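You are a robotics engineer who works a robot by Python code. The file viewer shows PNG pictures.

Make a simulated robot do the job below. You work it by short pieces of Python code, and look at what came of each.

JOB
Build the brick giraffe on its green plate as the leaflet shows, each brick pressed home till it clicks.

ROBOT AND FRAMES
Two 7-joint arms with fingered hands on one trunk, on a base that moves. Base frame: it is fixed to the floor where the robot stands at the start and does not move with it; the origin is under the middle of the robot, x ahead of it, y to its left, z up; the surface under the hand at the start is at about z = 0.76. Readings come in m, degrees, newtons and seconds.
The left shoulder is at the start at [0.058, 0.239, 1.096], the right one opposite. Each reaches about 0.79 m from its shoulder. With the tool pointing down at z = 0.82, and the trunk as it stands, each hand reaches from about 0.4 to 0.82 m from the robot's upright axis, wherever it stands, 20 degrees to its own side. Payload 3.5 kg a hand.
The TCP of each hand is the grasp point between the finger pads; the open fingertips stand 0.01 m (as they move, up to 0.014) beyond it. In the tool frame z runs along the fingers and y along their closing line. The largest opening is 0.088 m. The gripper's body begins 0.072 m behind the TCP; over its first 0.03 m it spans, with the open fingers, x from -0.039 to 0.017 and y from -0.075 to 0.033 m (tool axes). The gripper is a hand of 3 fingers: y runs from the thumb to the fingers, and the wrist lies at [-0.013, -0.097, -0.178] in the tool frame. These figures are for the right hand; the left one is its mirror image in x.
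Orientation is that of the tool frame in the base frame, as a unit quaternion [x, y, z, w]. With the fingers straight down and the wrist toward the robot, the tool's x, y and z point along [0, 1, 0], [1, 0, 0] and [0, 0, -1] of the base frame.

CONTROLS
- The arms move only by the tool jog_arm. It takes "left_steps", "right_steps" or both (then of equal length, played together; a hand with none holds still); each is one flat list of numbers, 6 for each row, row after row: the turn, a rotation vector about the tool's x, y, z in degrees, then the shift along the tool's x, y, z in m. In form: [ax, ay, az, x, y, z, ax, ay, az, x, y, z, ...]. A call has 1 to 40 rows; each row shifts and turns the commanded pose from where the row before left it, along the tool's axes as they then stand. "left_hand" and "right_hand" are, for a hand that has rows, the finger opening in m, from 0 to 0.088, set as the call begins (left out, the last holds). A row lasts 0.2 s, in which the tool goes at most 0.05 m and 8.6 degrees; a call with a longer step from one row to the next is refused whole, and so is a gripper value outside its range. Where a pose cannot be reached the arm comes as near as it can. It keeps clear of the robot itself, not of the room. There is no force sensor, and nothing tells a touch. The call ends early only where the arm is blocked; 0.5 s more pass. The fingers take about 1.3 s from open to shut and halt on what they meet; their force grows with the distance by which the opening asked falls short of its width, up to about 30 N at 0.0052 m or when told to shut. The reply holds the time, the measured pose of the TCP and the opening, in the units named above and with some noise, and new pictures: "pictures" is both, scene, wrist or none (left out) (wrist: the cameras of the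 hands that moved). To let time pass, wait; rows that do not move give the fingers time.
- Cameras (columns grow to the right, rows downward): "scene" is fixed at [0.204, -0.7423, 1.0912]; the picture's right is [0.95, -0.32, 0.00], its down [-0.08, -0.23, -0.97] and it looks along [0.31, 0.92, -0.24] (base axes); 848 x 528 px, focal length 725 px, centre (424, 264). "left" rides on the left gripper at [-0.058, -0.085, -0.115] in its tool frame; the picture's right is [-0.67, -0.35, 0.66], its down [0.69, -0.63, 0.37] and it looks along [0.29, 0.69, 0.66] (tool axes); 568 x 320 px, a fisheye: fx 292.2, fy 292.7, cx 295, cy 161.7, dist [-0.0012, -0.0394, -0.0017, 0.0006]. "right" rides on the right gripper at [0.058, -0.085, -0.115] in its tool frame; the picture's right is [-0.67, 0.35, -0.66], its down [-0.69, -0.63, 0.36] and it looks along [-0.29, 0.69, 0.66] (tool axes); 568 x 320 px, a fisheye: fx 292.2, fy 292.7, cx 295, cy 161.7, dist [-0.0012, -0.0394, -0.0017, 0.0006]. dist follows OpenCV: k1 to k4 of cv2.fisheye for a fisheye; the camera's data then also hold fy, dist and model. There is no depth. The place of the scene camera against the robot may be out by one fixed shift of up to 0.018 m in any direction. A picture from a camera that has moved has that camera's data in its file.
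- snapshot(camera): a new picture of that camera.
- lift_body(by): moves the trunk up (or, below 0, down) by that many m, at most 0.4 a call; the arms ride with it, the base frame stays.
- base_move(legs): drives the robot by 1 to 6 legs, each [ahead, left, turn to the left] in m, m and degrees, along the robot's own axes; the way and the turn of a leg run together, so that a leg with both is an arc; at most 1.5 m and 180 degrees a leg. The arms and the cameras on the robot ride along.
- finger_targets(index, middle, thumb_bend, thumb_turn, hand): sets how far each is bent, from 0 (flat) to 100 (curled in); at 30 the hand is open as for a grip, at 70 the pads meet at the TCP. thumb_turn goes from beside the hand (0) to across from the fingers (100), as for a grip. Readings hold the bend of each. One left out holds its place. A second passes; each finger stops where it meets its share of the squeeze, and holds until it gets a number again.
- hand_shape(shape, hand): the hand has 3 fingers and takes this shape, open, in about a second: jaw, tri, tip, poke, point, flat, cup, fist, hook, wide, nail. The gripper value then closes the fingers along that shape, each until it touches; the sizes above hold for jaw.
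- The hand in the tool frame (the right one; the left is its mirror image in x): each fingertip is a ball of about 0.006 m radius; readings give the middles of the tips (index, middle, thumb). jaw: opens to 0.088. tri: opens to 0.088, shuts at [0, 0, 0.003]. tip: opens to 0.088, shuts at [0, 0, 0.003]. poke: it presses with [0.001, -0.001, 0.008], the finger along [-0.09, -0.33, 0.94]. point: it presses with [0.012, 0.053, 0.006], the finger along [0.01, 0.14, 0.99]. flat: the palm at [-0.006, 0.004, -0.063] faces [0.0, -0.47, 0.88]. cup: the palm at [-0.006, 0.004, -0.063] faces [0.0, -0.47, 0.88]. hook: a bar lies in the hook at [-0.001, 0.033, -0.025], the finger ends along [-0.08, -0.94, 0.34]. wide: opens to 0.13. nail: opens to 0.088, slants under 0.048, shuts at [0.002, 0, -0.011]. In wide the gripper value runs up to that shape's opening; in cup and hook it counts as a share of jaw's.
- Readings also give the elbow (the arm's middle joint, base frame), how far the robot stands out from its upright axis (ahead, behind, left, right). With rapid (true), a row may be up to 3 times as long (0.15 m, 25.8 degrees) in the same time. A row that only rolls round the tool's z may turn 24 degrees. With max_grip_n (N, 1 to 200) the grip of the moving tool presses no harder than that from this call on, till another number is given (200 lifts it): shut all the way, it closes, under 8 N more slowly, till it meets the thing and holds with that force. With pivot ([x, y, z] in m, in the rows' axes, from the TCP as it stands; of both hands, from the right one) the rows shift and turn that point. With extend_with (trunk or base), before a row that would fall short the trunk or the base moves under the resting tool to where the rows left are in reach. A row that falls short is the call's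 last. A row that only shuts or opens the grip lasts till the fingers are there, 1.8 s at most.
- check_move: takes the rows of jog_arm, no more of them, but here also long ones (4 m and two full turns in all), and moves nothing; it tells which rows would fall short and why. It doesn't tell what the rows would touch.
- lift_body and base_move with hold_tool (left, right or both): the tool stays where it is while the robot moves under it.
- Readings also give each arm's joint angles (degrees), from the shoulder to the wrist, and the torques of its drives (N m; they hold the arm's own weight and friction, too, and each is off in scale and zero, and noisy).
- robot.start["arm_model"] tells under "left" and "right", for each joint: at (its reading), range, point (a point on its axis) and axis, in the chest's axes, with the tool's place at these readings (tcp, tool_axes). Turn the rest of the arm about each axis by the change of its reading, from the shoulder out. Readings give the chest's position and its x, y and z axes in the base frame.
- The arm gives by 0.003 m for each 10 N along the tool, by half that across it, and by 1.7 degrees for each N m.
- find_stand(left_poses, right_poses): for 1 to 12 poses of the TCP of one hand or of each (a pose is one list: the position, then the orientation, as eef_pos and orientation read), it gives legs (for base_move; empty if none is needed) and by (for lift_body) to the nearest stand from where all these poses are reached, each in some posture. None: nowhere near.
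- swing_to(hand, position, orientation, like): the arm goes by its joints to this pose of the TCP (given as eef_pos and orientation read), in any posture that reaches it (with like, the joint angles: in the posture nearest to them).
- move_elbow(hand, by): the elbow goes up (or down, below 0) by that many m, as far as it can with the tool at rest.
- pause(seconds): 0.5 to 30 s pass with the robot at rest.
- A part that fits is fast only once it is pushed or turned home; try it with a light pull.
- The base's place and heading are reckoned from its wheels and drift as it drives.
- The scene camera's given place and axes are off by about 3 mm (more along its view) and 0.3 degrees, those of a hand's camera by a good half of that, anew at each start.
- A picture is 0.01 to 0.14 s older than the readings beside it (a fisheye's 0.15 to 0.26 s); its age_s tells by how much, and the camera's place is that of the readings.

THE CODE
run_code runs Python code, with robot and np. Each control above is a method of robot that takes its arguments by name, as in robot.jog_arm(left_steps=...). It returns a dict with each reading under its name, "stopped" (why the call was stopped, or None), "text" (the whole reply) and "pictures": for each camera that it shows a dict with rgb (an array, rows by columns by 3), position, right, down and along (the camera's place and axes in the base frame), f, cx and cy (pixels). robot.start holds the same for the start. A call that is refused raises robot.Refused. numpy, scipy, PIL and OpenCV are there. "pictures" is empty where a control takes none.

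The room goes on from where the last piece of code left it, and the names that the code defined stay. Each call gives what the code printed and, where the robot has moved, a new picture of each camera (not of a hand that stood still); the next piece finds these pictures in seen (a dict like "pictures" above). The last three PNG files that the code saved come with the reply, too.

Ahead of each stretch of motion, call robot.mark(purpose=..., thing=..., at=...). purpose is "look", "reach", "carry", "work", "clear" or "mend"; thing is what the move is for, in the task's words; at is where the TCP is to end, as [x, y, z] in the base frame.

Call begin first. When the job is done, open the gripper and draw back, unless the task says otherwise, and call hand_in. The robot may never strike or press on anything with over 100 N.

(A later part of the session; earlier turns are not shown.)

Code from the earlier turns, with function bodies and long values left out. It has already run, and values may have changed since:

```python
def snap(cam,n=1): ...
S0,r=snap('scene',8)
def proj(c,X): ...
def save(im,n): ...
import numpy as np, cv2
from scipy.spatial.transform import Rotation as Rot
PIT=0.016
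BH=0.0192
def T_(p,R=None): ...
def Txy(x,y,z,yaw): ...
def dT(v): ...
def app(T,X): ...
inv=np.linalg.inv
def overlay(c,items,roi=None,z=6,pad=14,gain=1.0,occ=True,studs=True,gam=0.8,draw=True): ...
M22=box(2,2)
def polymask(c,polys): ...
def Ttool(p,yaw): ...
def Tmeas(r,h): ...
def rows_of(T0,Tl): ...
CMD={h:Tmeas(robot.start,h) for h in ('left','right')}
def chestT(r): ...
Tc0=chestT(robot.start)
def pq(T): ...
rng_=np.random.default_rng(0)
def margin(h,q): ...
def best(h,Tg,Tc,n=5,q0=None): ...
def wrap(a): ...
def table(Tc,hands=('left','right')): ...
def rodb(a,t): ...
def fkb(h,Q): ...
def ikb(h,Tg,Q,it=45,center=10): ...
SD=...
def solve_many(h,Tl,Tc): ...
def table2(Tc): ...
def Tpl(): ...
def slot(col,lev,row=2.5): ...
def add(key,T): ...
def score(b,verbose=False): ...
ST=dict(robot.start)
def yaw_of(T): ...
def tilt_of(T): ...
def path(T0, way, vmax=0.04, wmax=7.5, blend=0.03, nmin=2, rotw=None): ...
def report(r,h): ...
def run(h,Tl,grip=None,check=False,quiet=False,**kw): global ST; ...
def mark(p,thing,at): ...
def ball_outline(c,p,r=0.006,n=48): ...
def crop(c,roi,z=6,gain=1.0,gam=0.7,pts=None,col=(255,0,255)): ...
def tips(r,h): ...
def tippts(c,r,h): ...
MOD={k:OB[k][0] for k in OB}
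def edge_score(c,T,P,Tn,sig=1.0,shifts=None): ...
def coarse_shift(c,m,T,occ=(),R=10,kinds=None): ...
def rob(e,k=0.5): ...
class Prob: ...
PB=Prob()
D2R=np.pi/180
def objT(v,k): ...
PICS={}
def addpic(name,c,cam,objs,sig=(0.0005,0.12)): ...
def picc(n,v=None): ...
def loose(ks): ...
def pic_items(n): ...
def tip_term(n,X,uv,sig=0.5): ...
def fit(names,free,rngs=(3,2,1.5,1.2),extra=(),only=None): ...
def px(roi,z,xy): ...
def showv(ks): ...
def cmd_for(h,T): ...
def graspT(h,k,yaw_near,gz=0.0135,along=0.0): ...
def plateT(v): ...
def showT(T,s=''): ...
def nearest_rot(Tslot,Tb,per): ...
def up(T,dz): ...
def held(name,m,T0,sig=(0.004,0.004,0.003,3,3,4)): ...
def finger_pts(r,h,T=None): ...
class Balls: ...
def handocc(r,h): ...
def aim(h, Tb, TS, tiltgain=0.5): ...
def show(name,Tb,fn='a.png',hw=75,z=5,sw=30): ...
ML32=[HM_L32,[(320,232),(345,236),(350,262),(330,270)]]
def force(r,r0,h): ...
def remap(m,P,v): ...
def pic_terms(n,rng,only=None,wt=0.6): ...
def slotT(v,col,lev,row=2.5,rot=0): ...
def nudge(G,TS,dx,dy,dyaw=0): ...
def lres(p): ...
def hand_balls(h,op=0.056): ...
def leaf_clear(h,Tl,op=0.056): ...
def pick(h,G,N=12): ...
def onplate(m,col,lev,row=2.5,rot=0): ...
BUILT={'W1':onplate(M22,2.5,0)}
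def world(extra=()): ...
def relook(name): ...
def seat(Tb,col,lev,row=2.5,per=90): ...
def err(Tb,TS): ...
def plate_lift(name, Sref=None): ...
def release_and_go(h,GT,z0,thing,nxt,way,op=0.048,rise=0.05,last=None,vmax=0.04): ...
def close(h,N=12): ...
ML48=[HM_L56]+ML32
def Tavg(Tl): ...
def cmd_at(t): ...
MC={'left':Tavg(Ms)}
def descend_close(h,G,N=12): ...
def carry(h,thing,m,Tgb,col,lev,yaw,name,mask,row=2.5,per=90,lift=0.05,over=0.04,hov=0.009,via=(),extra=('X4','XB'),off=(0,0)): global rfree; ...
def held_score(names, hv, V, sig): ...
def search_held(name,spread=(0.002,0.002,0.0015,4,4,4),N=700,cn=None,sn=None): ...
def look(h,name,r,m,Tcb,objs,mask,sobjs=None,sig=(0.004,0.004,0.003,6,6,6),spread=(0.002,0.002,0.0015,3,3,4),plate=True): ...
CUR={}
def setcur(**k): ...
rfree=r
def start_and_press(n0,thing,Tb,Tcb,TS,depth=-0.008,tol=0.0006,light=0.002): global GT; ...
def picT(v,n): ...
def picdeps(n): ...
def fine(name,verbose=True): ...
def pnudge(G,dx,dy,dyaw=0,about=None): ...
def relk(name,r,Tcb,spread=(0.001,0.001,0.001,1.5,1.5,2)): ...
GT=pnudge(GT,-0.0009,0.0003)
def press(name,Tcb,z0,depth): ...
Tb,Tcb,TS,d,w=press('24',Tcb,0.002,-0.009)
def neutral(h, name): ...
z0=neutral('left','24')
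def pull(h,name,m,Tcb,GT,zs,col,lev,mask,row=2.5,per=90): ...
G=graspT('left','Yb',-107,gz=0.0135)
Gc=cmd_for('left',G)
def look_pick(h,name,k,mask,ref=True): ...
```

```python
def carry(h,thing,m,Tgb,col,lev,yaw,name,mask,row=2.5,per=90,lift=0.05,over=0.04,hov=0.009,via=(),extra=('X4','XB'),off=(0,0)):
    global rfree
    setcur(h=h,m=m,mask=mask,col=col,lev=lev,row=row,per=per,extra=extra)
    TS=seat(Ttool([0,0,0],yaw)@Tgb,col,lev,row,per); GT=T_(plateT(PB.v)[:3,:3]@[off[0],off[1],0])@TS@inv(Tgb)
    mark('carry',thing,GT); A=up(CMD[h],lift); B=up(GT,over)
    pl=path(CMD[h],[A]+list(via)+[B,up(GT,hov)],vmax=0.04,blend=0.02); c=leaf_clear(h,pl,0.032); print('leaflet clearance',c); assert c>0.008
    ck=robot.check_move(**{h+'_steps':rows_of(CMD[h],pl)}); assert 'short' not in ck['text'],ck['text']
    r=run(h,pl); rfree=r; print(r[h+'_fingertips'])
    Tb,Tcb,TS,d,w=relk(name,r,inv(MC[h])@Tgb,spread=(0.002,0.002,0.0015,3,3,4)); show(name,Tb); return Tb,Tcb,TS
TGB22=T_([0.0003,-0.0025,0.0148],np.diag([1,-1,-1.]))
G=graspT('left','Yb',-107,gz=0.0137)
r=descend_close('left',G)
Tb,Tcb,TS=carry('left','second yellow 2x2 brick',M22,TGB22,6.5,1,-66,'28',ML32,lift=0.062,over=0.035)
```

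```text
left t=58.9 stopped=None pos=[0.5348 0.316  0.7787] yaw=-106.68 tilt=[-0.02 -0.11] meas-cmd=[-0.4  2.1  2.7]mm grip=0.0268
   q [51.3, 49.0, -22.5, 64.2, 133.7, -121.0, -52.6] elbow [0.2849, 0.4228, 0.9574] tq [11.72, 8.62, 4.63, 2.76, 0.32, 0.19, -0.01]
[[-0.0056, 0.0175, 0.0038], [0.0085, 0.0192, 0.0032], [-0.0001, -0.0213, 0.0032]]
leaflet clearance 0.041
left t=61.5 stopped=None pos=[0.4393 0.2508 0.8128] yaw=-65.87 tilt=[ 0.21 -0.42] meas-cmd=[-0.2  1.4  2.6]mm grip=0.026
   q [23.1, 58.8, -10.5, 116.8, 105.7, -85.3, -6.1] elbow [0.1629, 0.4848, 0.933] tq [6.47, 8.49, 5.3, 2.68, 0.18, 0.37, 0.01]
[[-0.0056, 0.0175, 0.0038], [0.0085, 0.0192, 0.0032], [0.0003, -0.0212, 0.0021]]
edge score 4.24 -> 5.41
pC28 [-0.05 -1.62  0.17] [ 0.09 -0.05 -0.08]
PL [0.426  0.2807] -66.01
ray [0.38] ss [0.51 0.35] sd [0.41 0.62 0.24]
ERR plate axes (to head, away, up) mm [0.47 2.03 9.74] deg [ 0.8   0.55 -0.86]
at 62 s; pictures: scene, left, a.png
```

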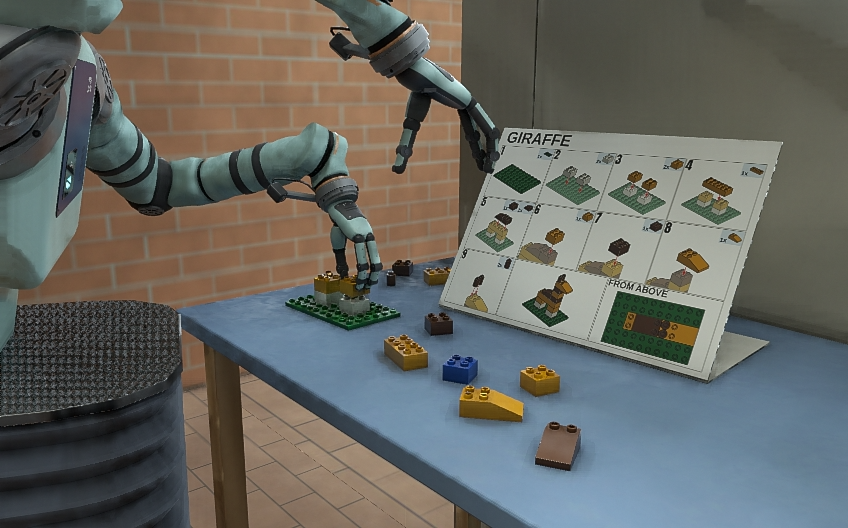

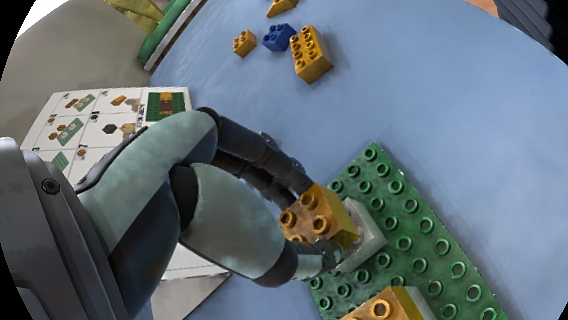

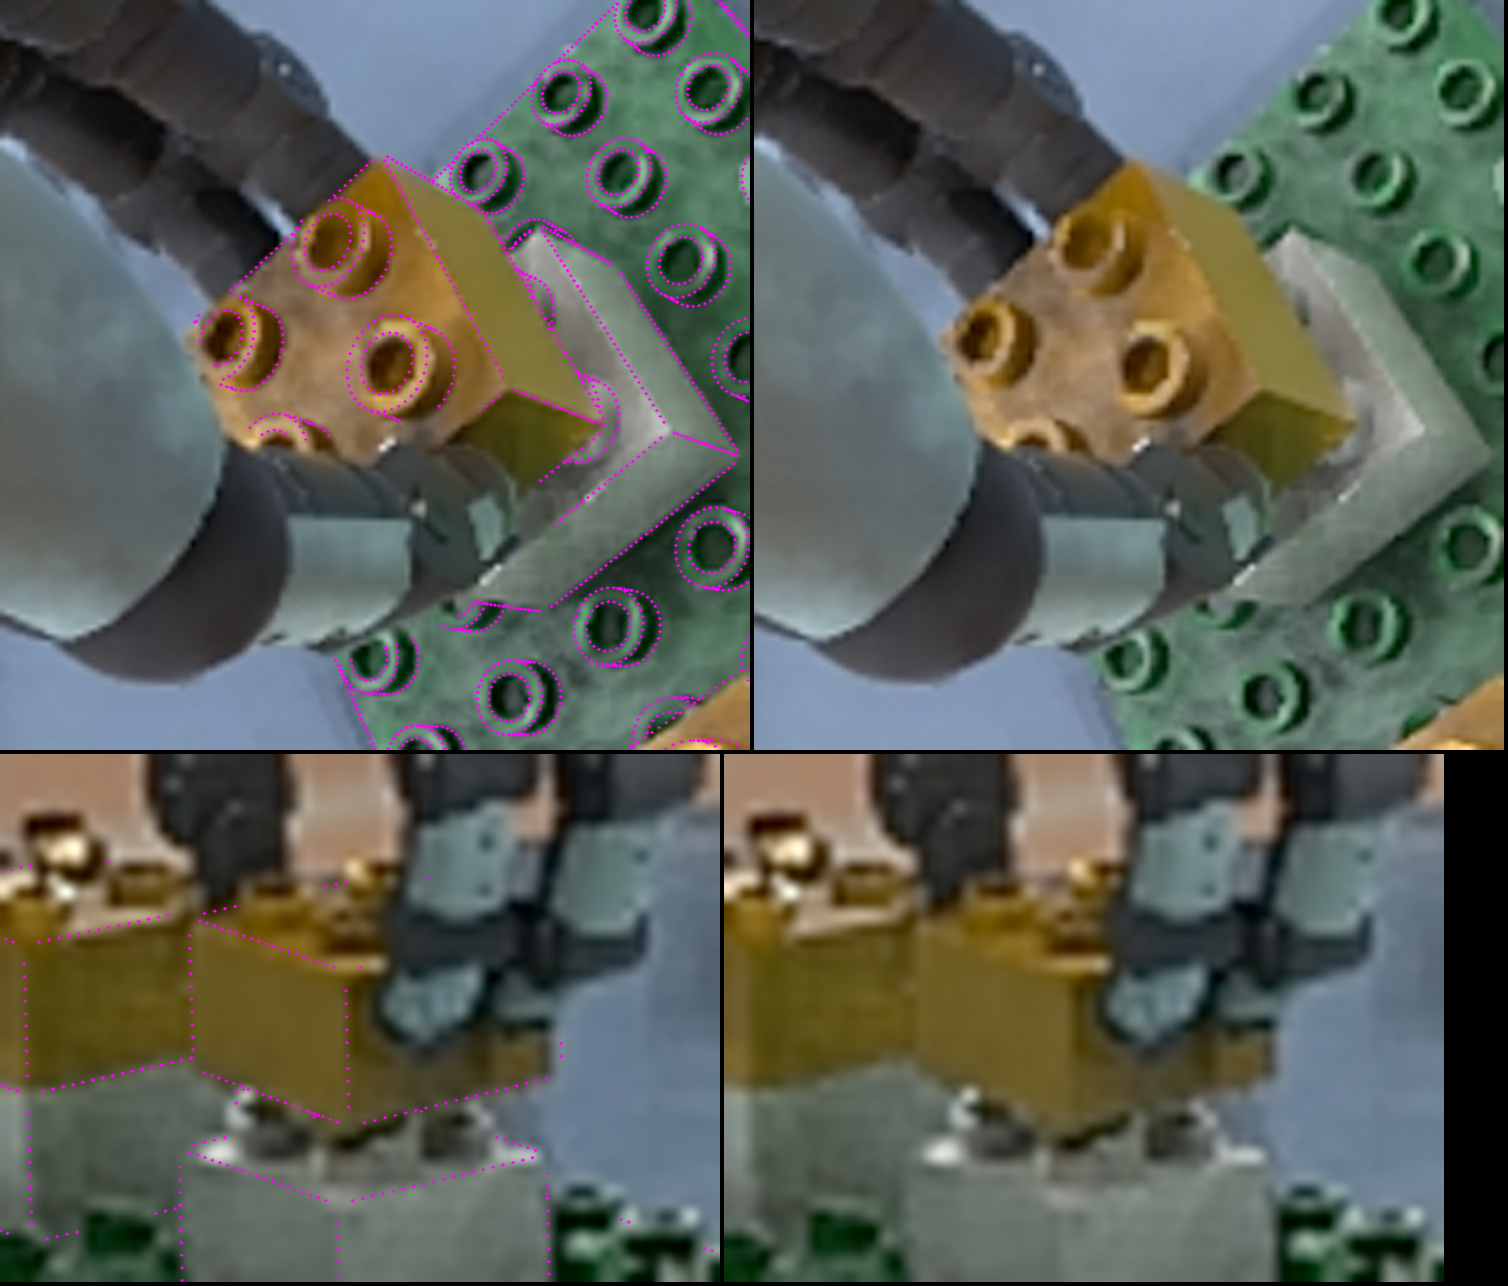

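```python
def approach(name,Tb,Tcb,TS,z1=0.0056,tg=0.6):
    global GT,rfree
    h=CUR['h']; z=(inv(TS)@Tb)[2,3]; GT=aim(h,Tb,TS,tg); A=up(CMD[h],-z)
    r=run(h,[up(Tavg([GT,GT,A]),z1+(z-z1)*0.66),up(GT,z1+(z-z1)*0.33),up(GT,z1)],quiet=True); rfree=r; print(r[h+'_fingertips'])
    Tb,Tcb,TS,d,w=relk(name,r,Tcb); show(name,Tb); return Tb,Tcb,TS
def start_and_press(n0,thing,Tb,Tcb,TS,depth=-0.008,tol=0.0006,light=0.002,gain=0.8):
    global GT
    h=CUR['h']; z=(inv(TS)@Tb)[2,3]; G1=aim(h,Tb,TS,0.3); G0_=up(CMD[h],-z)
    GT=T_(G0_[:3,3]+gain*(G1[:3,3]-G0_[:3,3]),G1[:3,:3]); GT[2,3]=G1[2,3]
    mark('work',thing,GT)
    zs=np.linspace(max(z-0.0003,0.0052),light,4)
    r=run(h,[up(GT,q) for q in zs],quiet=True); print('force',force(r,rfree,h))
    nm=str(n0); Tb,Tcb,TS,d,w=relk(nm,r,Tcb); ok=False; show(nm,Tb,sw=22)
    if np.hypot(d[0],d[1])<tol and d[2]<0.0042 and abs(w[2])<1.5 and depth is not None:
        nm+='p'; Tb,Tcb,TS,d,w=press(nm,Tcb,light,depth); ok=True
    return Tb,Tcb,TS,ok
Tb,Tcb,TS=approach('29',Tb,Tcb,TS)
Tb,Tcb,TS,ok=start_and_press(30,'second yellow 2x2 brick',Tb,Tcb,TS,depth=-0.0085)
```

```text
[[-0.0056, 0.0175, 0.0038], [0.0085, 0.0192, 0.0032], [0.0003, -0.0212, 0.0021]]
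edge score 5.35 -> 5.41
pC29 [-0.62 -1.2   0.2 ] [ 0.1  -0.05 -0.01]
PL [0.4259 0.2805] -65.92
ray [0.22] ss [0.28 0.63] sd [0.41 0.6  0.24]
ERR plate axes (to head, away, up) mm [-0.28 -0.13  4.86] deg [ 0.65  0.42 -0.31]
force [ 0.6726 -0.3582  2.9388]
edge score 5.5 -> 5.59
pC30 [-0.6   0.32  0.55] [ 0.04 -0.05 -0.03]
PL [0.4258 0.2801] -65.93
ray [-0.01] ss [0.28 0.7 ] sd [0.42 0.59 0.23]
ERR plate axes (to head, away, up) mm [0.14 0.19 3.26] deg [ 0.34 -0.37  0.12]
left t=64.6 stopped=None pos=[0.4377 0.2487 0.802 ] yaw=-64.46 tilt=[ 0.09 -0.92] meas-cmd=[-0.1 -0.3  9.3]mm grip=0.0265
   q [21.6, 57.5, -10.7, 116.1, 103.7, -83.6, -6.8] elbow [0.1597, 0.4822, 0.927] tq [1.3, 7.03, 0.04, 0.59, -0.41, -0.86, -0.06]
force [-0.3779  3.0655 16.6931] [[-0.0056, 0.0175, 0.0038], [0.0099, 0.0176, 0.0028], [0.0003, -0.0212, 0.0021]]
edge score 4.53 -> 5.93
pC30p [0.6  0.5  0.25] [0.03 0.02 0.03]
PL [0.4258 0.28  ] -65.88
ray [0.1] ss [0.22 0.8 ] sd [0.43 0.6  0.23]
ERR plate axes (to head, away, up) mm [ 0.03  0.23 -0.32] deg [ 0.95 -0.18  0.28]
at 65 s; pictures: scene, left, a.png
```

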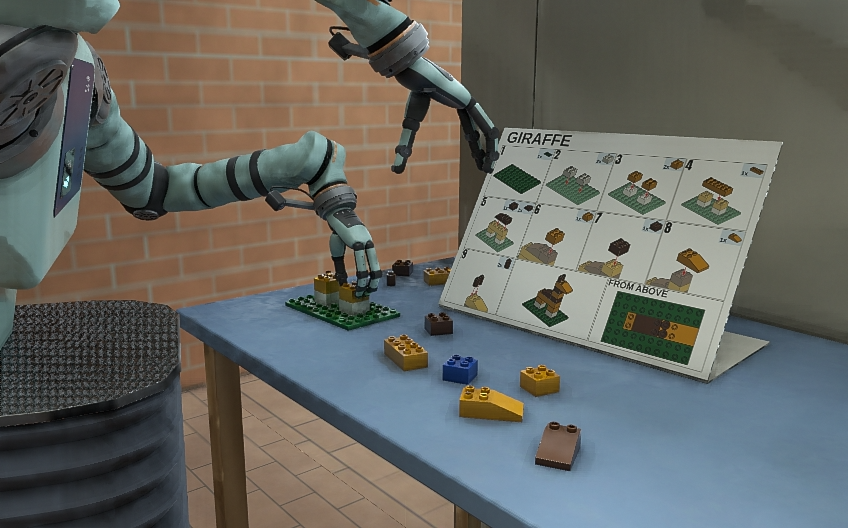

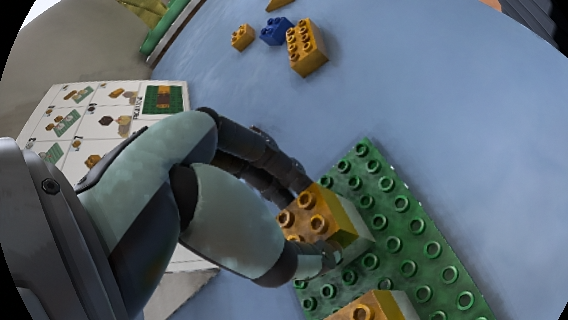

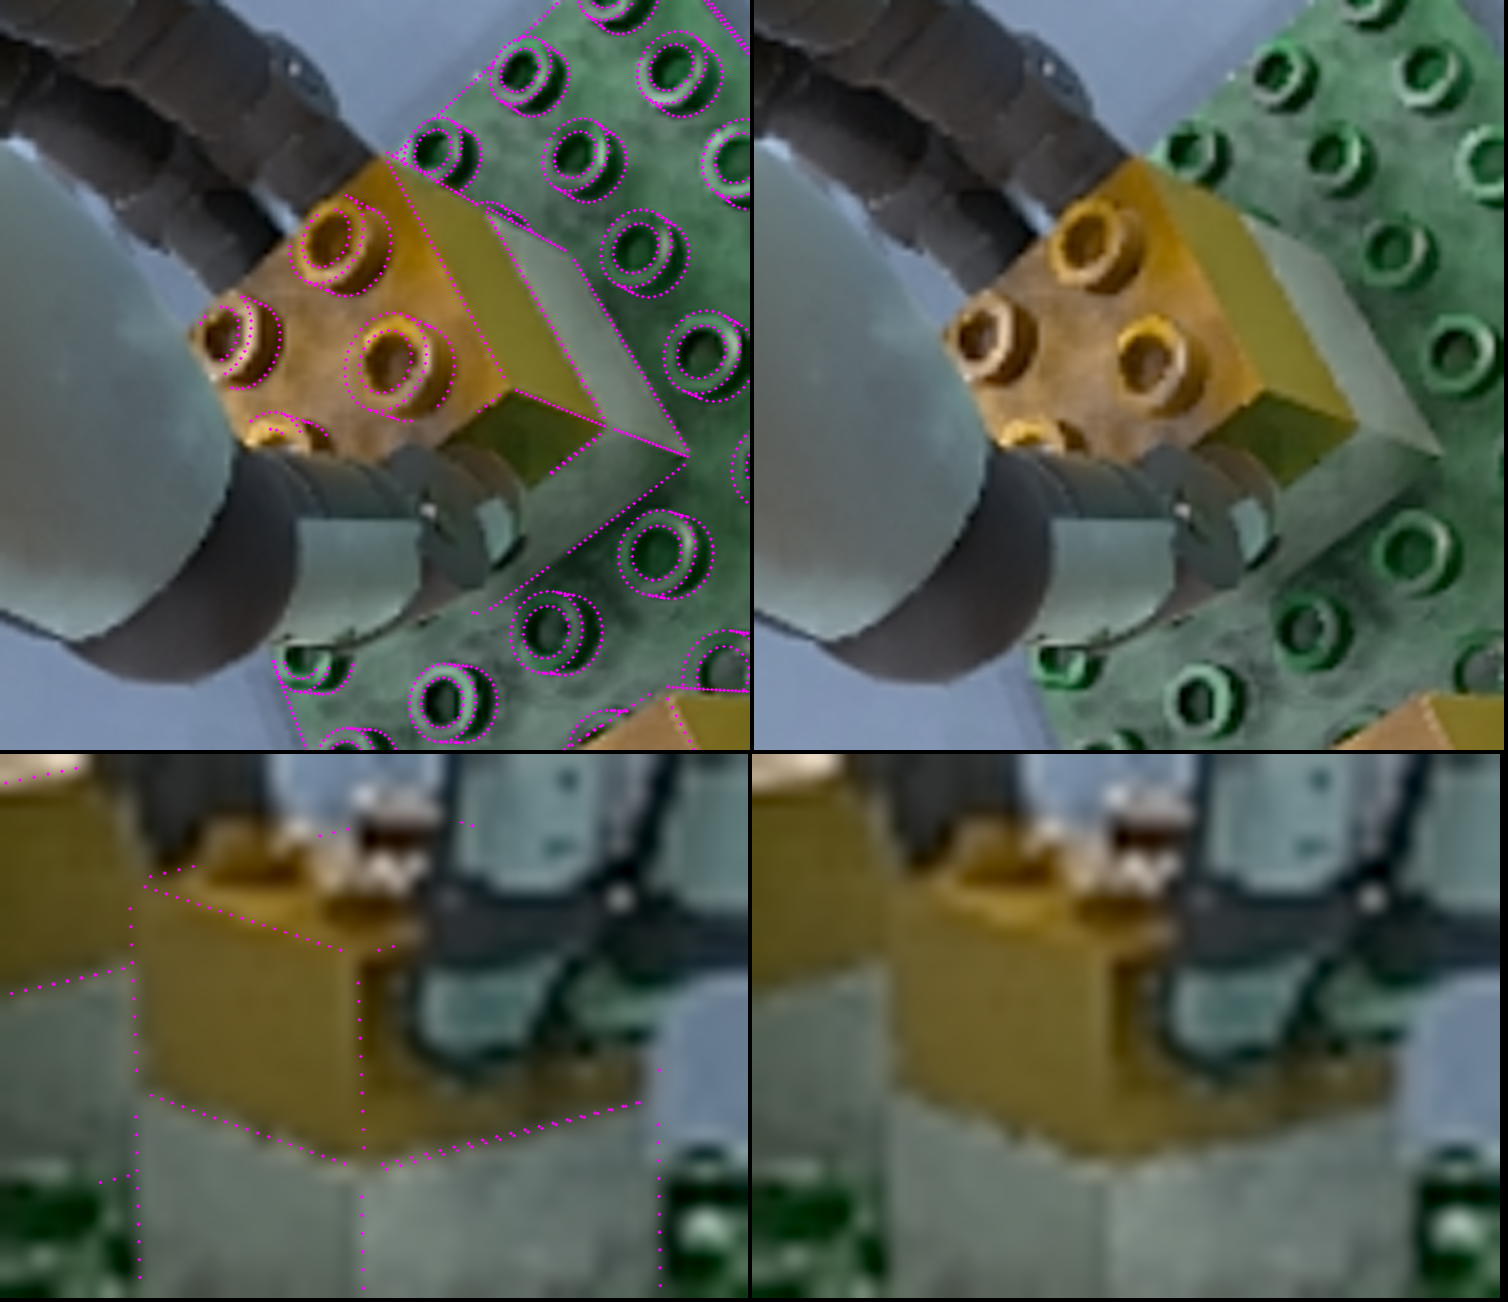

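```python
z0=neutral('left','30p'); print(z0)
mark('work','second yellow 2x2 brick (light pull)',up(GT,z0+0.005))
Tb,d,rise=pull('left','31',M22,Tcb,GT,[z0-0.002,z0+0.002,z0+0.005],6.5,1,ML32)
BUILT['Yb']=onplate(M22,6.5,1)
Tc=chestT(ST)
for yw in (-91.5,88.5):
  for al in (0,-0.016,-0.032):
    for tl in (0,10,20):
        G=graspT('left','Y6',yw,along=al); G=T_(G[:3,3],Rot.from_euler('y',-tl,degrees=True).as_matrix()@G[:3,:3])
        m,Q,pts,j=solve_many('left',[G,up(G,0.04)],Tc); print(yw,al,tl,m.round(1),j,leaf_clear('left',[G,up(G,0.04)],0.048))
G=graspT('left','Y6',-91.5)
print(robot.find_stand(left_poses=[pq(G),pq(up(G,0.04))])['text'])
pl=path(CMD['left'],[up(GT,0.04),up(G,0.08),up(G,0.02)],blend=0.02)+[G]; run('left',pl,check=True)
```

```text
-0.0031357373319412796
force [ 0.9438  0.2191 -1.2227]
ERR plate axes (to head, away, up) mm [-0.06  0.22 -0.25] deg [0.85 0.41 0.26]
lift [-0.06 -0.06  1.41] [-0.14 -0.39 -0.01]
plate rise under the brick mm 1.62
-91.5 0 0 [-3.7 -3.2] [4 4] 0.056
-91.5 0 10 [-1.6 -0.7] [4 4] 0.056
-91.5 0 20 [27.6 36.4] [4 4] 0.056
-91.5 -0.016 0 [-2.6 -2.1] [4 4] 0.056
-91.5 -0.016 10 [-0.3 23.4] [4 4] 0.057
-91.5 -0.016 20 [39.3 45.2] [4 4] 0.058
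-91.5 -0.032 0 [-1.5 -0.6] [4 4] 0.058
-91.5 -0.032 10 [30.1 37. ] [4 4] 0.059
-91.5 -0.032 20 [47.7 51.4] [4 5] 0.059
88.5 0 0 [44.  36.5] [6 6] -0.017
88.5 0 10 [40.5 39.5] [2 2] -0.017
88.5 0 20 [39.1 38.6] [2 2] -0.019
88.5 -0.016 0 [40.4 34.9] [6 6] -0.008
88.5 -0.016 10 [38.7 37. ] [2 2] -0.027
88.5 -0.016 20 [38.2 37.3] [2 2] -0.018
88.5 -0.032 0 [37.7 34.3] [2 2] -0.02
88.5 -0.032 10 [37.  34.6] [2 2] -0.019
88.5 -0.032 20 [37.3 36. ] [2 2] -0.006
legs: [[0.15, 0.0, 0.0]]
by: -0.1
13 rows: left hand would fall short: row 9, 10, 11, 13 (row 9: the arm is stretched; short by 0.023 m and 2.0 degrees; the last pose is in reach with the trunk moved by -0.1 m; with extend_with the robot looks for a place from which the rows are in reach)
left fingertips at the last pose, as now bent (base frame): [[0.639, 0.374, 0.777], [0.653, 0.373, 0.777], [0.645, 0.413, 0.777]]
at 66 s; pictures: scene, left
```

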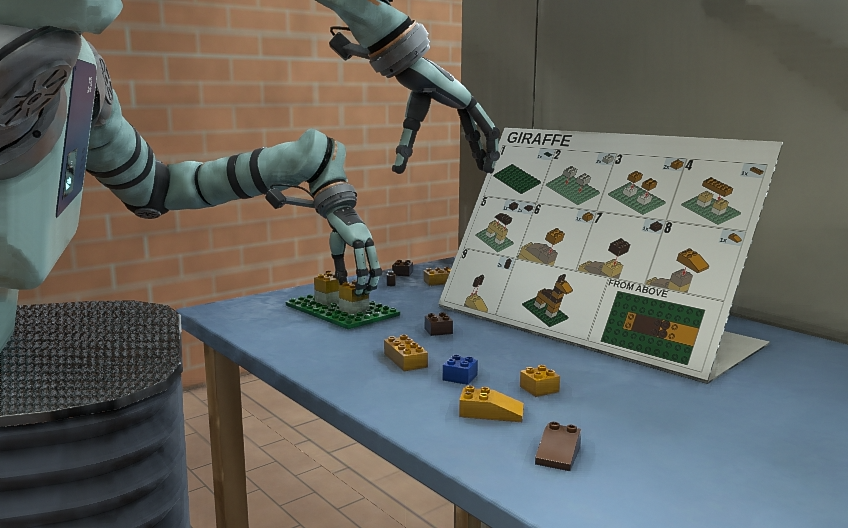

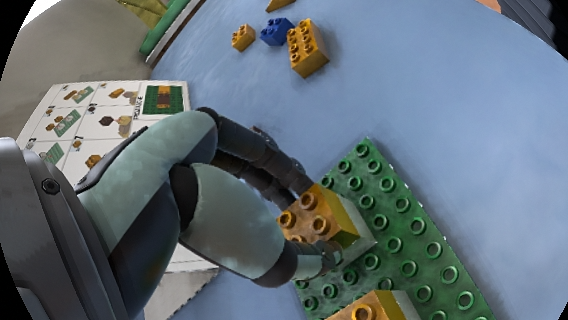

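```python
pa=PB.v['PL'][2]/D2R
for yw in (pa-90,pa+90):
    G=Ttool(slotT(PB.v,4.5,2)[:3,3]+[0,0,0.015],yw)
    pl=path(CMD['left'],[up(GT,0.04),Ttool([0.52,0.36,0.88],-90 if yw<0 else -40),up(G,0.05),up(G,-0.01)]); print(yw); run('left',pl,check=True)
    print(solve_many('left',[G,up(G,0.05)],Tc)[:2])
G=graspT('right','BS',140,along=-0.008); print(G[:3,3],yaw_of(G))
pl=path(CMD['right'],[Ttool([0.5,-0.12,0.92],70),up(G,0.05),G]); run('right',pl,check=True)
for T in [up(G,0.05),Ttool(slotT(PB.v,4.5,3)[:3,3]+[0,0,0.015],pa+90),Ttool(slotT(PB.v,6.5,4)[:3,3]+[0,0,0.015],pa+90),Ttool(slotT(PB.v,6.5,4)[:3,3]+[0,0,0.015],pa+180),Ttool(slotT(PB.v,6.5,6)[:3,3]+[0,0,0.015],pa+90)]:
    m,Q,pts,j=solve_many('right',[T],Tc); print(m.round(0),j,Q.round(0),pts[0,3])
    print(robot.find_stand(right_poses=[pq(T)])['text'].replace('\n',' '))
```

```text
-155.85404884643657
18 rows: every row is in reach
left fingertips at the last pose, as now bent (base frame): [[0.407, 0.277, 0.809], [0.412, 0.264, 0.809], [0.445, 0.289, 0.809]]
(array([8.5509, 7.9536]), array([[  68.759 ,   68.9416,  -65.5869,   93.9379,  155.4491, -117.0858,  -78.4676],
       [ 109.9312,  -15.0464,  116.79  ,   96.4985,  -50.7909, -145.188 , -161.0747]]))
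24.145951153563416
18 rows: every row is in reach
left fingertips at the last pose, as now bent (base frame): [[0.444, 0.283, 0.808], [0.439, 0.296, 0.808], [0.406, 0.271, 0.808]]
(array([7.0296, 8.7524]), array([[  16.4317,   15.9927,    0.6536,  136.9704,   50.566 , -139.548 ,   83.5699],
       [ -47.6937,  137.8615,   42.7321,  135.2476,   69.5115,  -71.6495,  140.1075]]))
[ 0.523  -0.2075  0.7776] 138.28449781528096
23 rows: right hand would fall short: row 10, 11, 12, 13, 14, 15, 16, 17, 18, 19, 20, 21 (row 10: joint 7 at its end (1 is at the shoulder); short by 0.015 m and 7.0 degrees; another posture of the arm reaches the last pose; with extend_with the robot looks for a place from which the rows are in reach)
right fingertips at the last pose, as now bent (base frame): [[0.482, -0.18, 0.778], [0.491, -0.169, 0.777], [0.559, -0.242, 0.779]]
[60.] [3] [[ 88.  54. -87.  69. -80. 103.  35.]] [ 0.3579 -0.386   1.0883]
legs: [] by: -0.1
[12.] [2] [[ 119.  -11. -100.   63. -128.   67. -109.]] [ 0.3248 -0.0354  1.1294]
legs: [[0.0, 0.075, 0.0]] by: 0.0
[19.] [2] [[ 121.   -4. -100.   72. -128.   67. -108.]] [ 0.3432 -0.0629  1.1527]
legs: [[0.0, 0.075, 0.0]] by: 0.0
[19.] [2] [[107.  -4. -88.  44. -66.  65. 103.]] [ 0.3579 -0.0821  1.0896]
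legs: [[0.075, 0.075, 0.0]] by: 0.0
[22.] [2] [[ 125.   -1.  -97.   73. -125.   69. -111.]] [ 0.3422 -0.0688  1.1765]
legs: [[0.0, 0.075, 0.0]] by: 0.0
at 66 s; pictures: scene
```

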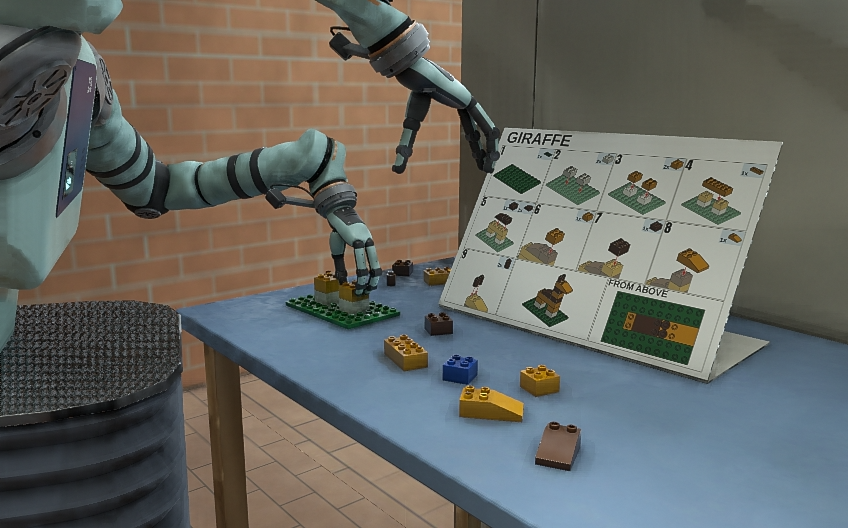

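```python
G=graspT('left','Y6',-91.5,gz=0.014); Gc=cmd_for('left',G)
H=T_([0.595,0.392,0.945],Gc[:3,:3])
run('left',path(CMD['left'],[up(GT,0.05),H]),check=True)
r=release_and_go('left',GT,z0+0.0015,'second yellow 2x2 brick','yellow 2x6 brick',[H],rise=0.05)
dm={h:Tmeas(r,h)[:3,3]-CMD[h][:3,3] for h in CMD}; print(dm)
r=robot.lift_body(by=-0.1); print(r['text']); ST=r
```

```text
11 rows: every row is in reach
left fingertips at the last pose, as now bent (base frame): [[0.589, 0.375, 0.944], [0.603, 0.374, 0.944], [0.595, 0.414, 0.944]]
leaflet clearance 0.069
left t=70.7 stopped=None pos=[0.5935 0.3933 0.9467] yaw=-91.38 tilt=[0.   0.23] meas-cmd=[-1.5  1.3  1.7]mm grip=0.0484
   q [76.3, 56.9, -25.7, 40.1, 148.0, -137.5, -37.1] elbow [0.3329, 0.4218, 1.0697] tq [13.28, 8.16, 3.69, 3.0, 0.29, 0.3, 0.03]
{'left': array([-0.0015,  0.0013,  0.0017]), 'right': array([0.0012, 0.    , 0.0005])}
clock: 72.5
left_eef_pos: [0.5914, 0.3921, 0.8484]
left_orientation: [1.0, -0.013, 0.001, 0.002]
left_grip_width: 0.0484
left_shape: jaw
left_bend: [48.0, 48.0, 48.0, 100.0]
left_fingertips: [[-0.0057, 0.03, 0.0037], [0.0089, 0.0305, 0.0031], [0.0006, -0.0315, 0.0029]]
left_joint angles: [74.3, 72.8, -26.3, 63.5, 158.2, -129.4, -31.7]
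left_joint torques: [11.29, 9.66, 4.88, 1.88, 0.28, 0.23, -0.03]
left_elbow: [0.3296, 0.4742, 0.9507]
right_eef_pos: [0.481, 0.0023, 0.9068]
right_orientation: [0.707, 0.707, 0.0, 0.001]
right_grip_width: 0.0877
right_shape: jaw
right_bend: [30.0, 30.0, 30.0, 97.0]
right_fingertips: [[0.0048, 0.0489, 0.0018], [-0.0098, 0.0496, 0.0028], [0.0011, -0.05, 0.0011]]
right_joint angles: [151.7, 46.7, -102.1, 121.6, -119.2, 84.1, -97.0]
right_joint torques: [9.94, 2.67, 4.59, -4.2, -0.26, -0.07, 0.06]
right_elbow: [0.3629, -0.2785, 1.1928]
trunk travel left (down, up): [-0.075, 0.38]
robot x, y, heading: [-0.0026, -0.0005, 0.2]
stands out: [0.664, 0.244, 0.555, 0.344]
chest position: [0.0846, 0.0007, 0.9804]
chest axes: [[0.9295, -0.0005, -0.3689], [0.0, 1.0, -0.0013], [0.3689, 0.0012, 0.9295]]
at 72 s; pictures: scene, right, left
```

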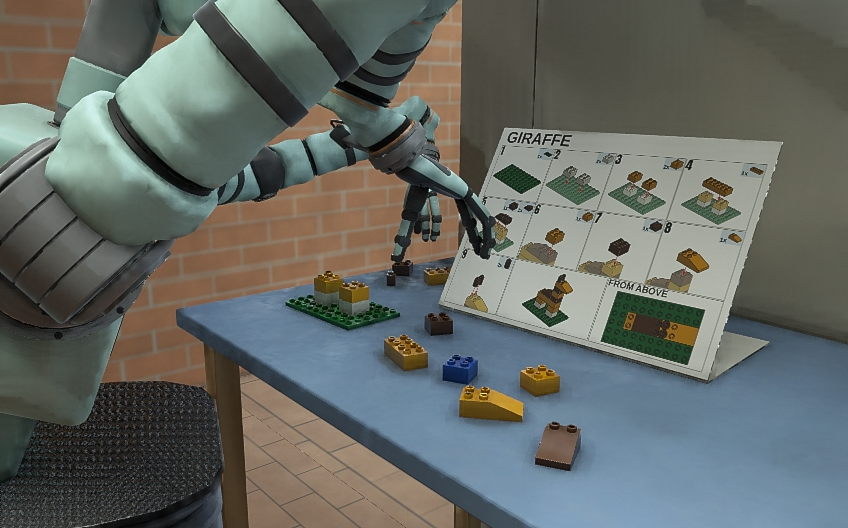

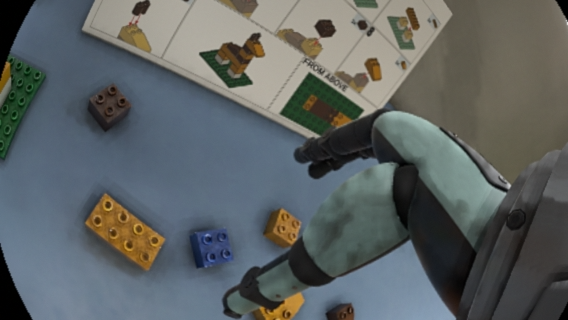

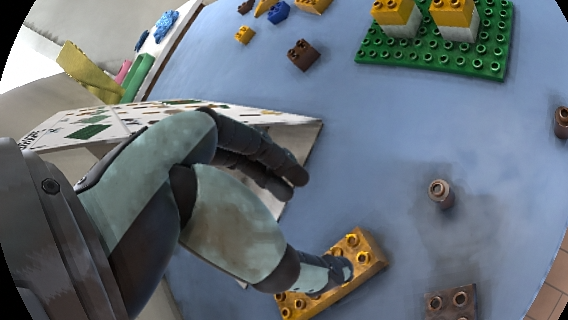

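```python
def true_cmd_pos(h):
    ft=np.array(ST[h+'_fingertips']); out=[]
    for i in range(8):
        s=rng_.uniform(-0.002,0.002,3); q=robot.check_move(**{h+'_steps':[0,0,0]+[float(v) for v in s]})
        P=np.array(q[h+' fingertips at the last pose, as now bent (base frame)']); out.append((P-(ft+s)@CMD[h][:3,:3].T).mean(0))
    return np.mean(out,0)
def rebase(h):
    p=true_cmd_pos(h); print(h,'cmd',p,'meas',ST[h+'_eef_pos']); CMD[h]=T_(p-[0,0,0.0022],CMD[h][:3,:3])
rebase('left'); rebase('right')
pl=path(CMD['left'],[up(Gc,0.05),up(Gc,0.022)],vmax=0.03,blend=0.02); ck=run('left',pl+[Gc],check=True); print(leaf_clear('left',pl+[Gc],0.048))
if 'short' not in ck['text']:
    r=run('left',pl); n=look_pick('left','32','Y6',ML48)
```

```text
left cmd [0.5944 0.3929 0.8473] meas [0.5914, 0.3921, 0.8484]
right cmd [0.4829 0.0017 0.9049] meas [0.481, 0.0023, 0.9068]
6 rows: every row is in reach
left fingertips at the last pose, as now bent (base frame): [[0.639, 0.362, 0.775], [0.653, 0.361, 0.775], [0.645, 0.423, 0.775]]
0.054
left t=73.9 stopped=None pos=[0.6452 0.3898 0.8003] yaw=-91.37 tilt=[-0.12 -0.11] meas-cmd=[ 0.5 -1.6  2. ]mm grip=0.0484
   q [83.0, 60.0, -28.5, 40.4, 147.4, -131.9, -42.6] elbow [0.3795, 0.4218, 0.9409] tq [12.55, 9.5, 3.9, 2.87, 0.3, 0.29, 0.01]
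PL [0.4259 0.2812] -66.24
shift [1.5 4.5]
Y6 [0.6461 0.3914] -1.62
pC32 [-1.02 -1.66 -1.4 ] [ 0.04 -0.02 -0.01]
true-cmd mm [ 0.1 -0.   1.5]
brick in tool [ 1.42 -0.04 38.67] [-179.93    0.09    0.25]
at 74 s; pictures: scene, left, a.png
```

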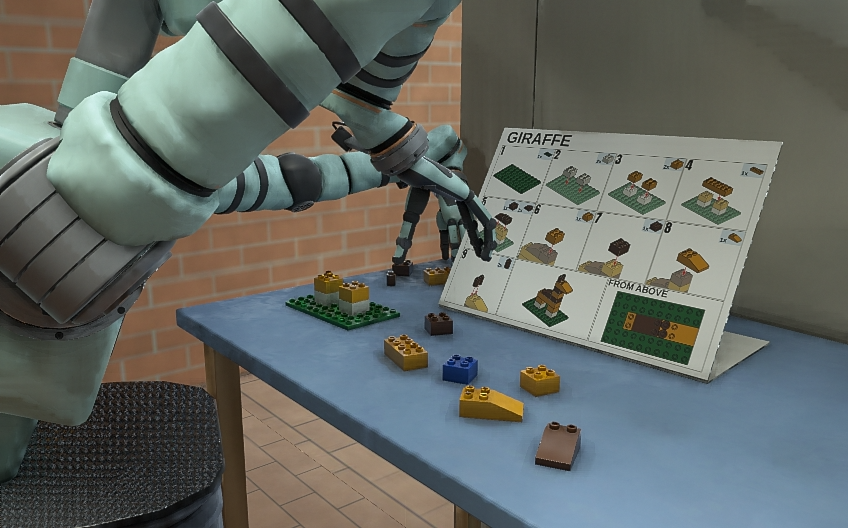

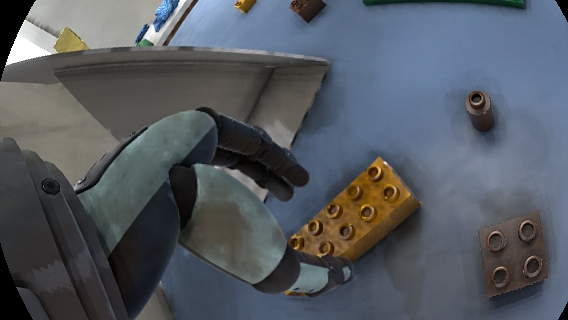

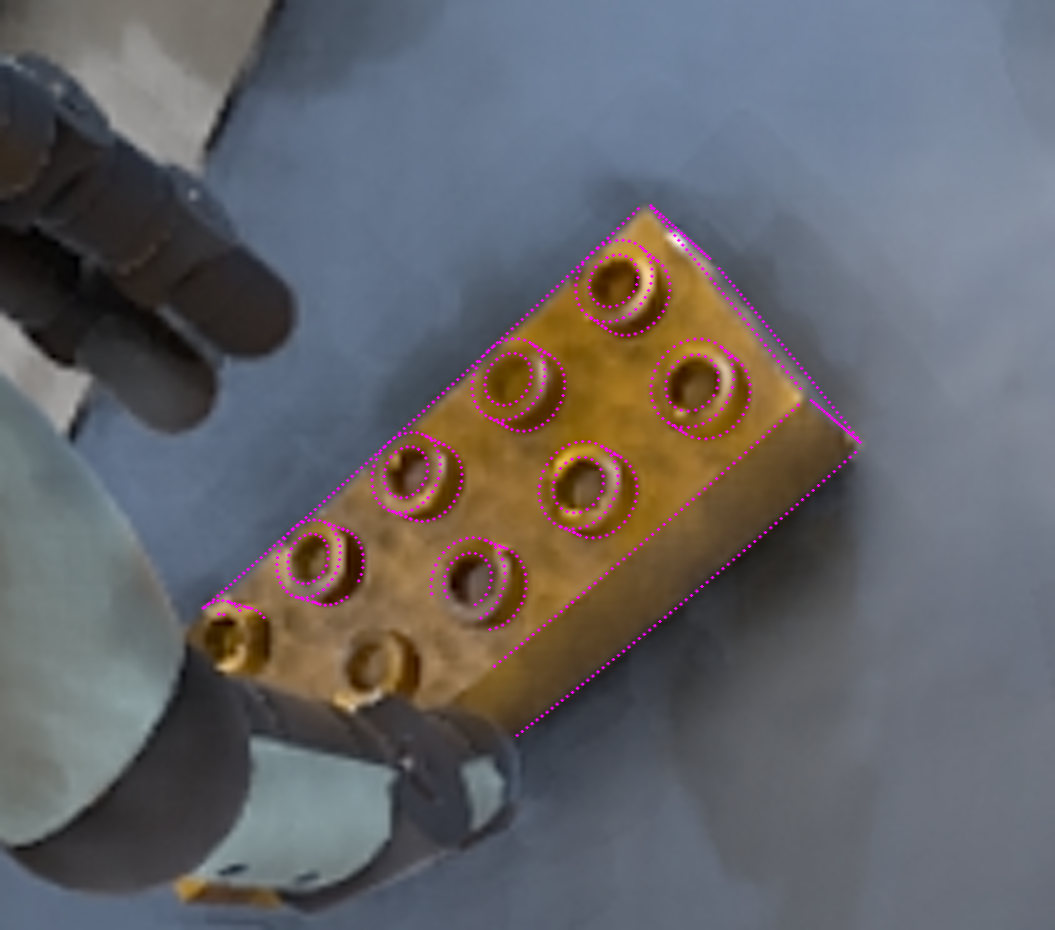

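```python
addpic('C32b',PICS['C32']['c'],'left',loose(['Y6','Ra','Bb']),sig=(0.0012,0.12)); PB.v['pC32b']=PB.v['pC32'].copy()
for k in ('Ra','Bb'): PB.add(k,PB.v[k],[0.0015,0.0015,2*D2R])
fit(['C32b'],['Ra','Bb'],(3,2,1.5,1.2)); showv(['Ra','Bb'])
G=graspT('left','Y6',-91.5,gz=0.0142)
r=descend_close('left',G)
Tlow=chestT(r); pa=PB.v['PL'][2]/D2R
def st(col,lev,yw,dz=0.015): return Ttool(slotT(PB.v,col,lev)[:3,3]+[0,0,dz],yw)
L={'Y6p':st(4.5,2,pa-90),'Y6p24':st(4.5,2,pa+90),'Bbg':graspT('left','Bb',-30),'Bbp':st(6.5,3,pa),'BSg':graspT('left','BS',-40),'BSp':st(4.5,3,pa-90),'Ycg':graspT('left','Yc',-83),'Ycp':st(6.5,4,pa),'Bag':graspT('left','Ba',-93),'Bap':st(6.5,5,pa),'YSg':graspT('left','YS',-118,along=-0.016),'YSp':st(6.5,6,pa-90),'YSph':st(6.5,6,pa-90,0.05),'Rp':st(6,7,pa)}
for nm,Tc in (('low',Tlow),('start',Tc0)):
    m,Q,pts,j=solve_many('left',list(L.values()),Tc); print(nm)
    for k,a,q,p,jj in zip(L,m,Q,pts,j): print('  ',k,round(a),jj,q.round(0),p[3].round(2))
pl=path(CMD['left'],[up(CMD['left'],0.06),st(4.5,2,pa-90,0.055),st(4.5,2,pa-90,0.005)]); run('left',pl,check=True)
```

```text
Ra [0.5384 0.4001] 448.5
Bb [0.5796 0.4674] -29.38
left t=76.5 stopped=None pos=[0.6451 0.3912 0.7782] yaw=-91.38 tilt=[-0.   -0.11] meas-cmd=[-0.2 -0.5  1.7]mm grip=0.0267
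   q [81.1, 58.7, -27.7, 39.4, 144.5, -129.4, -46.1] elbow [0.3752, 0.4239, 0.9334] tq [12.66, 9.73, 3.61, 2.69, 0.4, 0.25, 0.01]
[[-0.0047, 0.0185, 0.003], [0.0091, 0.0197, 0.0031], [-0.0005, -0.0214, 0.0012]]
low
   Y6p 4 7 [ 126.  -16.  111.  111.  -57. -151. -168.] [0.39 0.05 1.  ]
   Y6p24 -3 4 [-18. 119.  43. 144.  91. -90. 132.] [0.21 0.5  1.09]
   Bbg 57 4 [  37.   63.   17.   87.  107. -101.    4.] [0.24 0.49 0.84]
   Bbp 17 4 [  4. 110.  20. 127. 138. -54. -17.] [0.19 0.52 1.06]
   BSg 33 2 [105.  10. -69.  81.  75. -84.  78.] [0.43 0.15 0.94]
   BSp 4 7 [ 130.  -14.  113.  110.  -61. -150. -168.] [0.39 0.05 1.02]
   Ycg 51 2 [ 88.  28. -49.  84. 103. -84.   7.] [0.43 0.27 0.89]
   Ycp 17 4 [  8. 108.  20. 127. 140. -60. -14.] [0.19 0.52 1.06]
   Bag 37 5 [  65.   55.  -27.  104.  127. -102.  -10.] [0.35 0.43 0.86]
   Bap 18 4 [  7. 108.  25. 126. 143. -64. -11.] [0.18 0.52 1.06]
   YSg 43 5 [ 89.  21. -49.  85. 121. -98. -14.] [0.43 0.23 0.88]
   YSp 13 2 [ 148.  -10.  125.  106.  -73. -146. -159.] [0.36 0.05 1.11]
   YSph 15 6 [ 154.   -6.  128.  103.  -76. -149. -154.] [0.35 0.06 1.14]
   Rp 19 4 [ 39.  86.  14. 125. 144. -97.  14.] [0.22 0.53 0.96]
start
   Y6p 8 5 [  69.   69.  -66.   93.  156. -117.  -79.] [0.29 0.46 1.06]
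   Y6p24 7 4 [  16.   17.    1.  137.   51. -139.   84.] [0.13 0.32 0.8 ]
   Bbg 64 4 [ 37.  44.  13.  66.  87. -92. -18.] [0.23 0.43 0.91]
   Bbp 27 4 [ 24.  55.  -5. 117. 110. -95.  -2.] [0.17 0.48 0.92]
   BSg 23 2 [ 85.  -0. -72.  59.  62. -64.  60.] [0.36 0.13 1.  ]
   BSp 7 2 [ 104.  -16.  114.   95.  -46. -145. -160.] [0.35 0.08 1.06]
   Ycg 37 2 [ 73.  14. -48.  58.  96. -74. -19.] [0.36 0.22 0.96]
   Ycp 26 4 [ 26.  58.  -5. 118. 112. -96.   1.] [0.18 0.48 0.94]
   Bag 52 5 [  50.   36.  -26.   82.  112. -101.  -30.] [0.29 0.37 0.91]
   Bap 25 4 [ 28.  60.  -5. 119. 115. -96.   3.] [0.18 0.49 0.95]
   YSg 33 2 [ 74.  10. -52.  60. 114. -91. -39.] [0.36 0.2  0.96]
   YSp 9 2 [ 119.  -14.  124.   94.  -57. -142. -157.] [0.35 0.07 1.13]
   YSph 11 2 [ 125.  -12.  127.   94.  -62. -143. -156.] [0.34 0.07 1.16]
   Rp 24 4 [ 31.  66.  -3. 120. 122. -97.   5.] [0.19 0.5  0.98]
15 rows: left hand would fall short: row 6, 7, 8, 9, 10, 11, 12 (row 6: joint 5 at its end (1 is at the shoulder); short by 0.029 m and 8.0 degrees; another posture of the arm reaches the last pose; with extend_with the robot looks for a place from which the rows are in reach)
left fingertips at the last pose, as now bent (base frame): [[0.408, 0.278, 0.808], [0.413, 0.265, 0.808], [0.445, 0.289, 0.809]]
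at 77 s; pictures: scene, left
```

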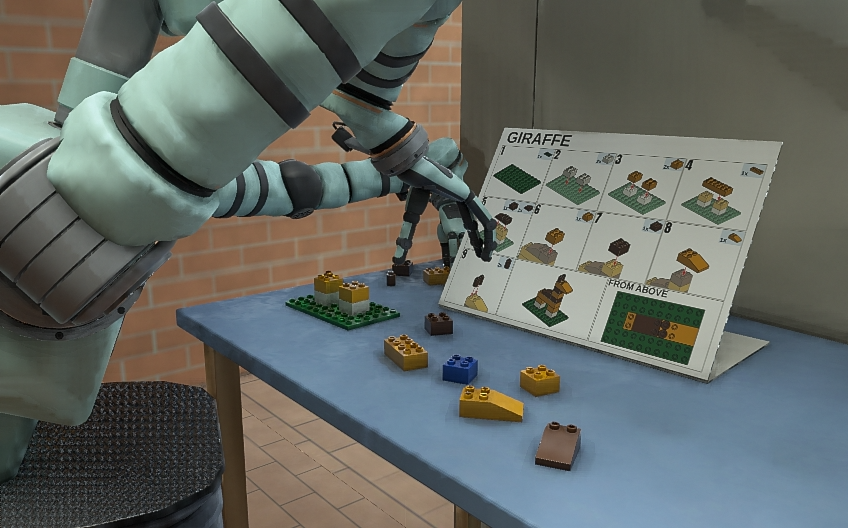

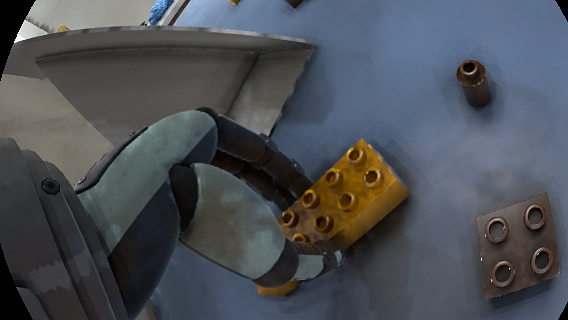

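```python
def chest_at(lift):
    p0=np.radians(12.03); p=max(0,p0-np.radians(96.2)*lift)
    return T_([0.0353+0.307*(np.sin(p)-np.sin(p0)),0.0015,1.0946+lift+0.307*(np.cos(p)-np.cos(p0))],Rot.from_euler('y',p).as_matrix())
SDL=SD['left'].copy()
def solve_branch(Tl,Tc):
    Tg=inv(Tc)@np.array(Tl); S=np.array([[60,60,-50,90,140,-110,-60.],[30,70,0,110,110,-90,0.],[85,10,-60,60,80,-70,20.],[80,80,-80,90,150,-110,-80.]]); n=len(S)
    Q,e,mg,pts=ikb('left',np.repeat(Tg,n,0),np.tile(S,(len(Tg),1)),it=70)
    m=np.where((e<1e-3)&(Q[:,4]>0),mg.min(1),-100*e-1).reshape(-1,n); idx=np.arange(len(Tg))*n+m.argmax(1)
    return m.max(1),mg[idx].argmin(1)+1
L['BSph']=st(4.5,3,pa-90,0.05); L['Y6ph']=st(4.5,2,pa-90,0.05); L['YSp24']=st(6.5,6,pa+90); L['BSp24']=st(4.5,3,pa+90)
print(list(L))
for lift,b in [(0,(0,0,0,0)),(0.05,(0,0,0,0)),(0.1,(0,0,0,0)),(0.15,(0,0,0,0)),(0.05,(0,0,0,-10)),(0.1,(0,0,0,-10)),(0.05,(0.02,-0.06,0,0)),(0.1,(0.02,-0.06,0,0)),(0.05,(-0.02,0.06,0,0)),(0.1,(-0.02,0.06,0,0)),(0.1,(-0.02,0.06,0,-15))]:
    m,j=solve_branch(list(L.values()),Txy(*b)@chest_at(lift)); print(lift,b,' '.join(f'{k}:{a:.0f}j{jj}' for k,a,jj in zip(L,m,j) if a<22))
```

```text
['Y6p', 'Y6p24', 'Bbg', 'Bbp', 'BSg', 'BSp', 'Ycg', 'Ycp', 'Bag', 'Bap', 'YSg', 'YSp', 'YSph', 'Rp', 'BSph', 'Y6ph', 'YSp24', 'BSp24']
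0 (0, 0, 0, 0) Y6p:8j5 Y6p24:6j4 BSp:5j5 YSp:-3j5 YSph:-6j5 BSph:0j5 Y6ph:3j5 YSp24:4j4 BSp24:5j4
0.05 (0, 0, 0, 0) Y6p:15j5 Y6p24:17j4 BSg:13j2 BSp:12j5 YSp:4j5 YSph:-2j5 BSph:7j5 Y6ph:10j5 YSp24:12j4 BSp24:15j4
0.1 (0, 0, 0, 0) Bbg:-2j4 BSg:-4j2 BSp:19j5 Ycg:-5j4 YSg:-4j2 YSp:11j5 YSph:5j5 BSph:14j5 Y6ph:17j5
0.15 (0, 0, 0, 0) Bbg:-6j4 BSg:-7j2 Ycg:-8j4 Bag:-3j4 YSg:-7j2 YSp:19j5 YSph:13j5
0.05 (0, 0, 0, -10) Y6p:16j5 Y6p24:11j4 BSp:14j5 YSp:6j5 YSph:0j5 BSph:9j5 Y6ph:11j5 YSp24:5j4 BSp24:9j4
0.1 (0, 0, 0, -10) BSg:16j2 BSp:20j5 Ycg:16j4 YSp:12j5 YSph:7j5 BSph:15j5 Y6ph:18j5 YSp24:15j4 BSp24:20j4
0.05 (0.02, -0.06, 0, 0) Y6p:14j5 Y6p24:16j4 BSp:11j5 YSp:3j5 YSph:-2j5 BSph:6j5 Y6ph:9j5 YSp24:10j4 BSp24:14j4
0.1 (0.02, -0.06, 0, 0) Y6p:21j5 Bbg:-4j4 BSg:19j2 BSp:18j5 Ycg:-1j4 YSp:10j5 YSph:4j5 BSph:13j5 Y6ph:16j5 YSp24:20j4
0.05 (-0.02, 0.06, 0, 0) Y6p:16j5 Y6p24:22j4 BSg:-7j2 BSp:13j5 Ycg:-5j2 YSg:-4j2 YSp:5j5 YSph:0j5 BSph:8j5 Y6ph:11j5 YSp24:18j4 BSp24:20j4
0.1 (-0.02, 0.06, 0, 0) Bbg:10j4 BSg:-8j2 BSp:21j5 Ycg:-9j2 Bag:10j4 YSg:-7j2 YSp:13j5 YSph:7j5 BSph:15j5 Y6ph:19j5
0.1 (-0.02, 0.06, 0, -15) BSg:-4j2 BSp:22j5 Ycg:-3j4 YSg:-3j4 YSp:14j5 YSph:9j5 BSph:17j5 Y6ph:20j5 YSp24:16j4 BSp24:20j4
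at 77 s; pictures: none, as the robot has not moved
```

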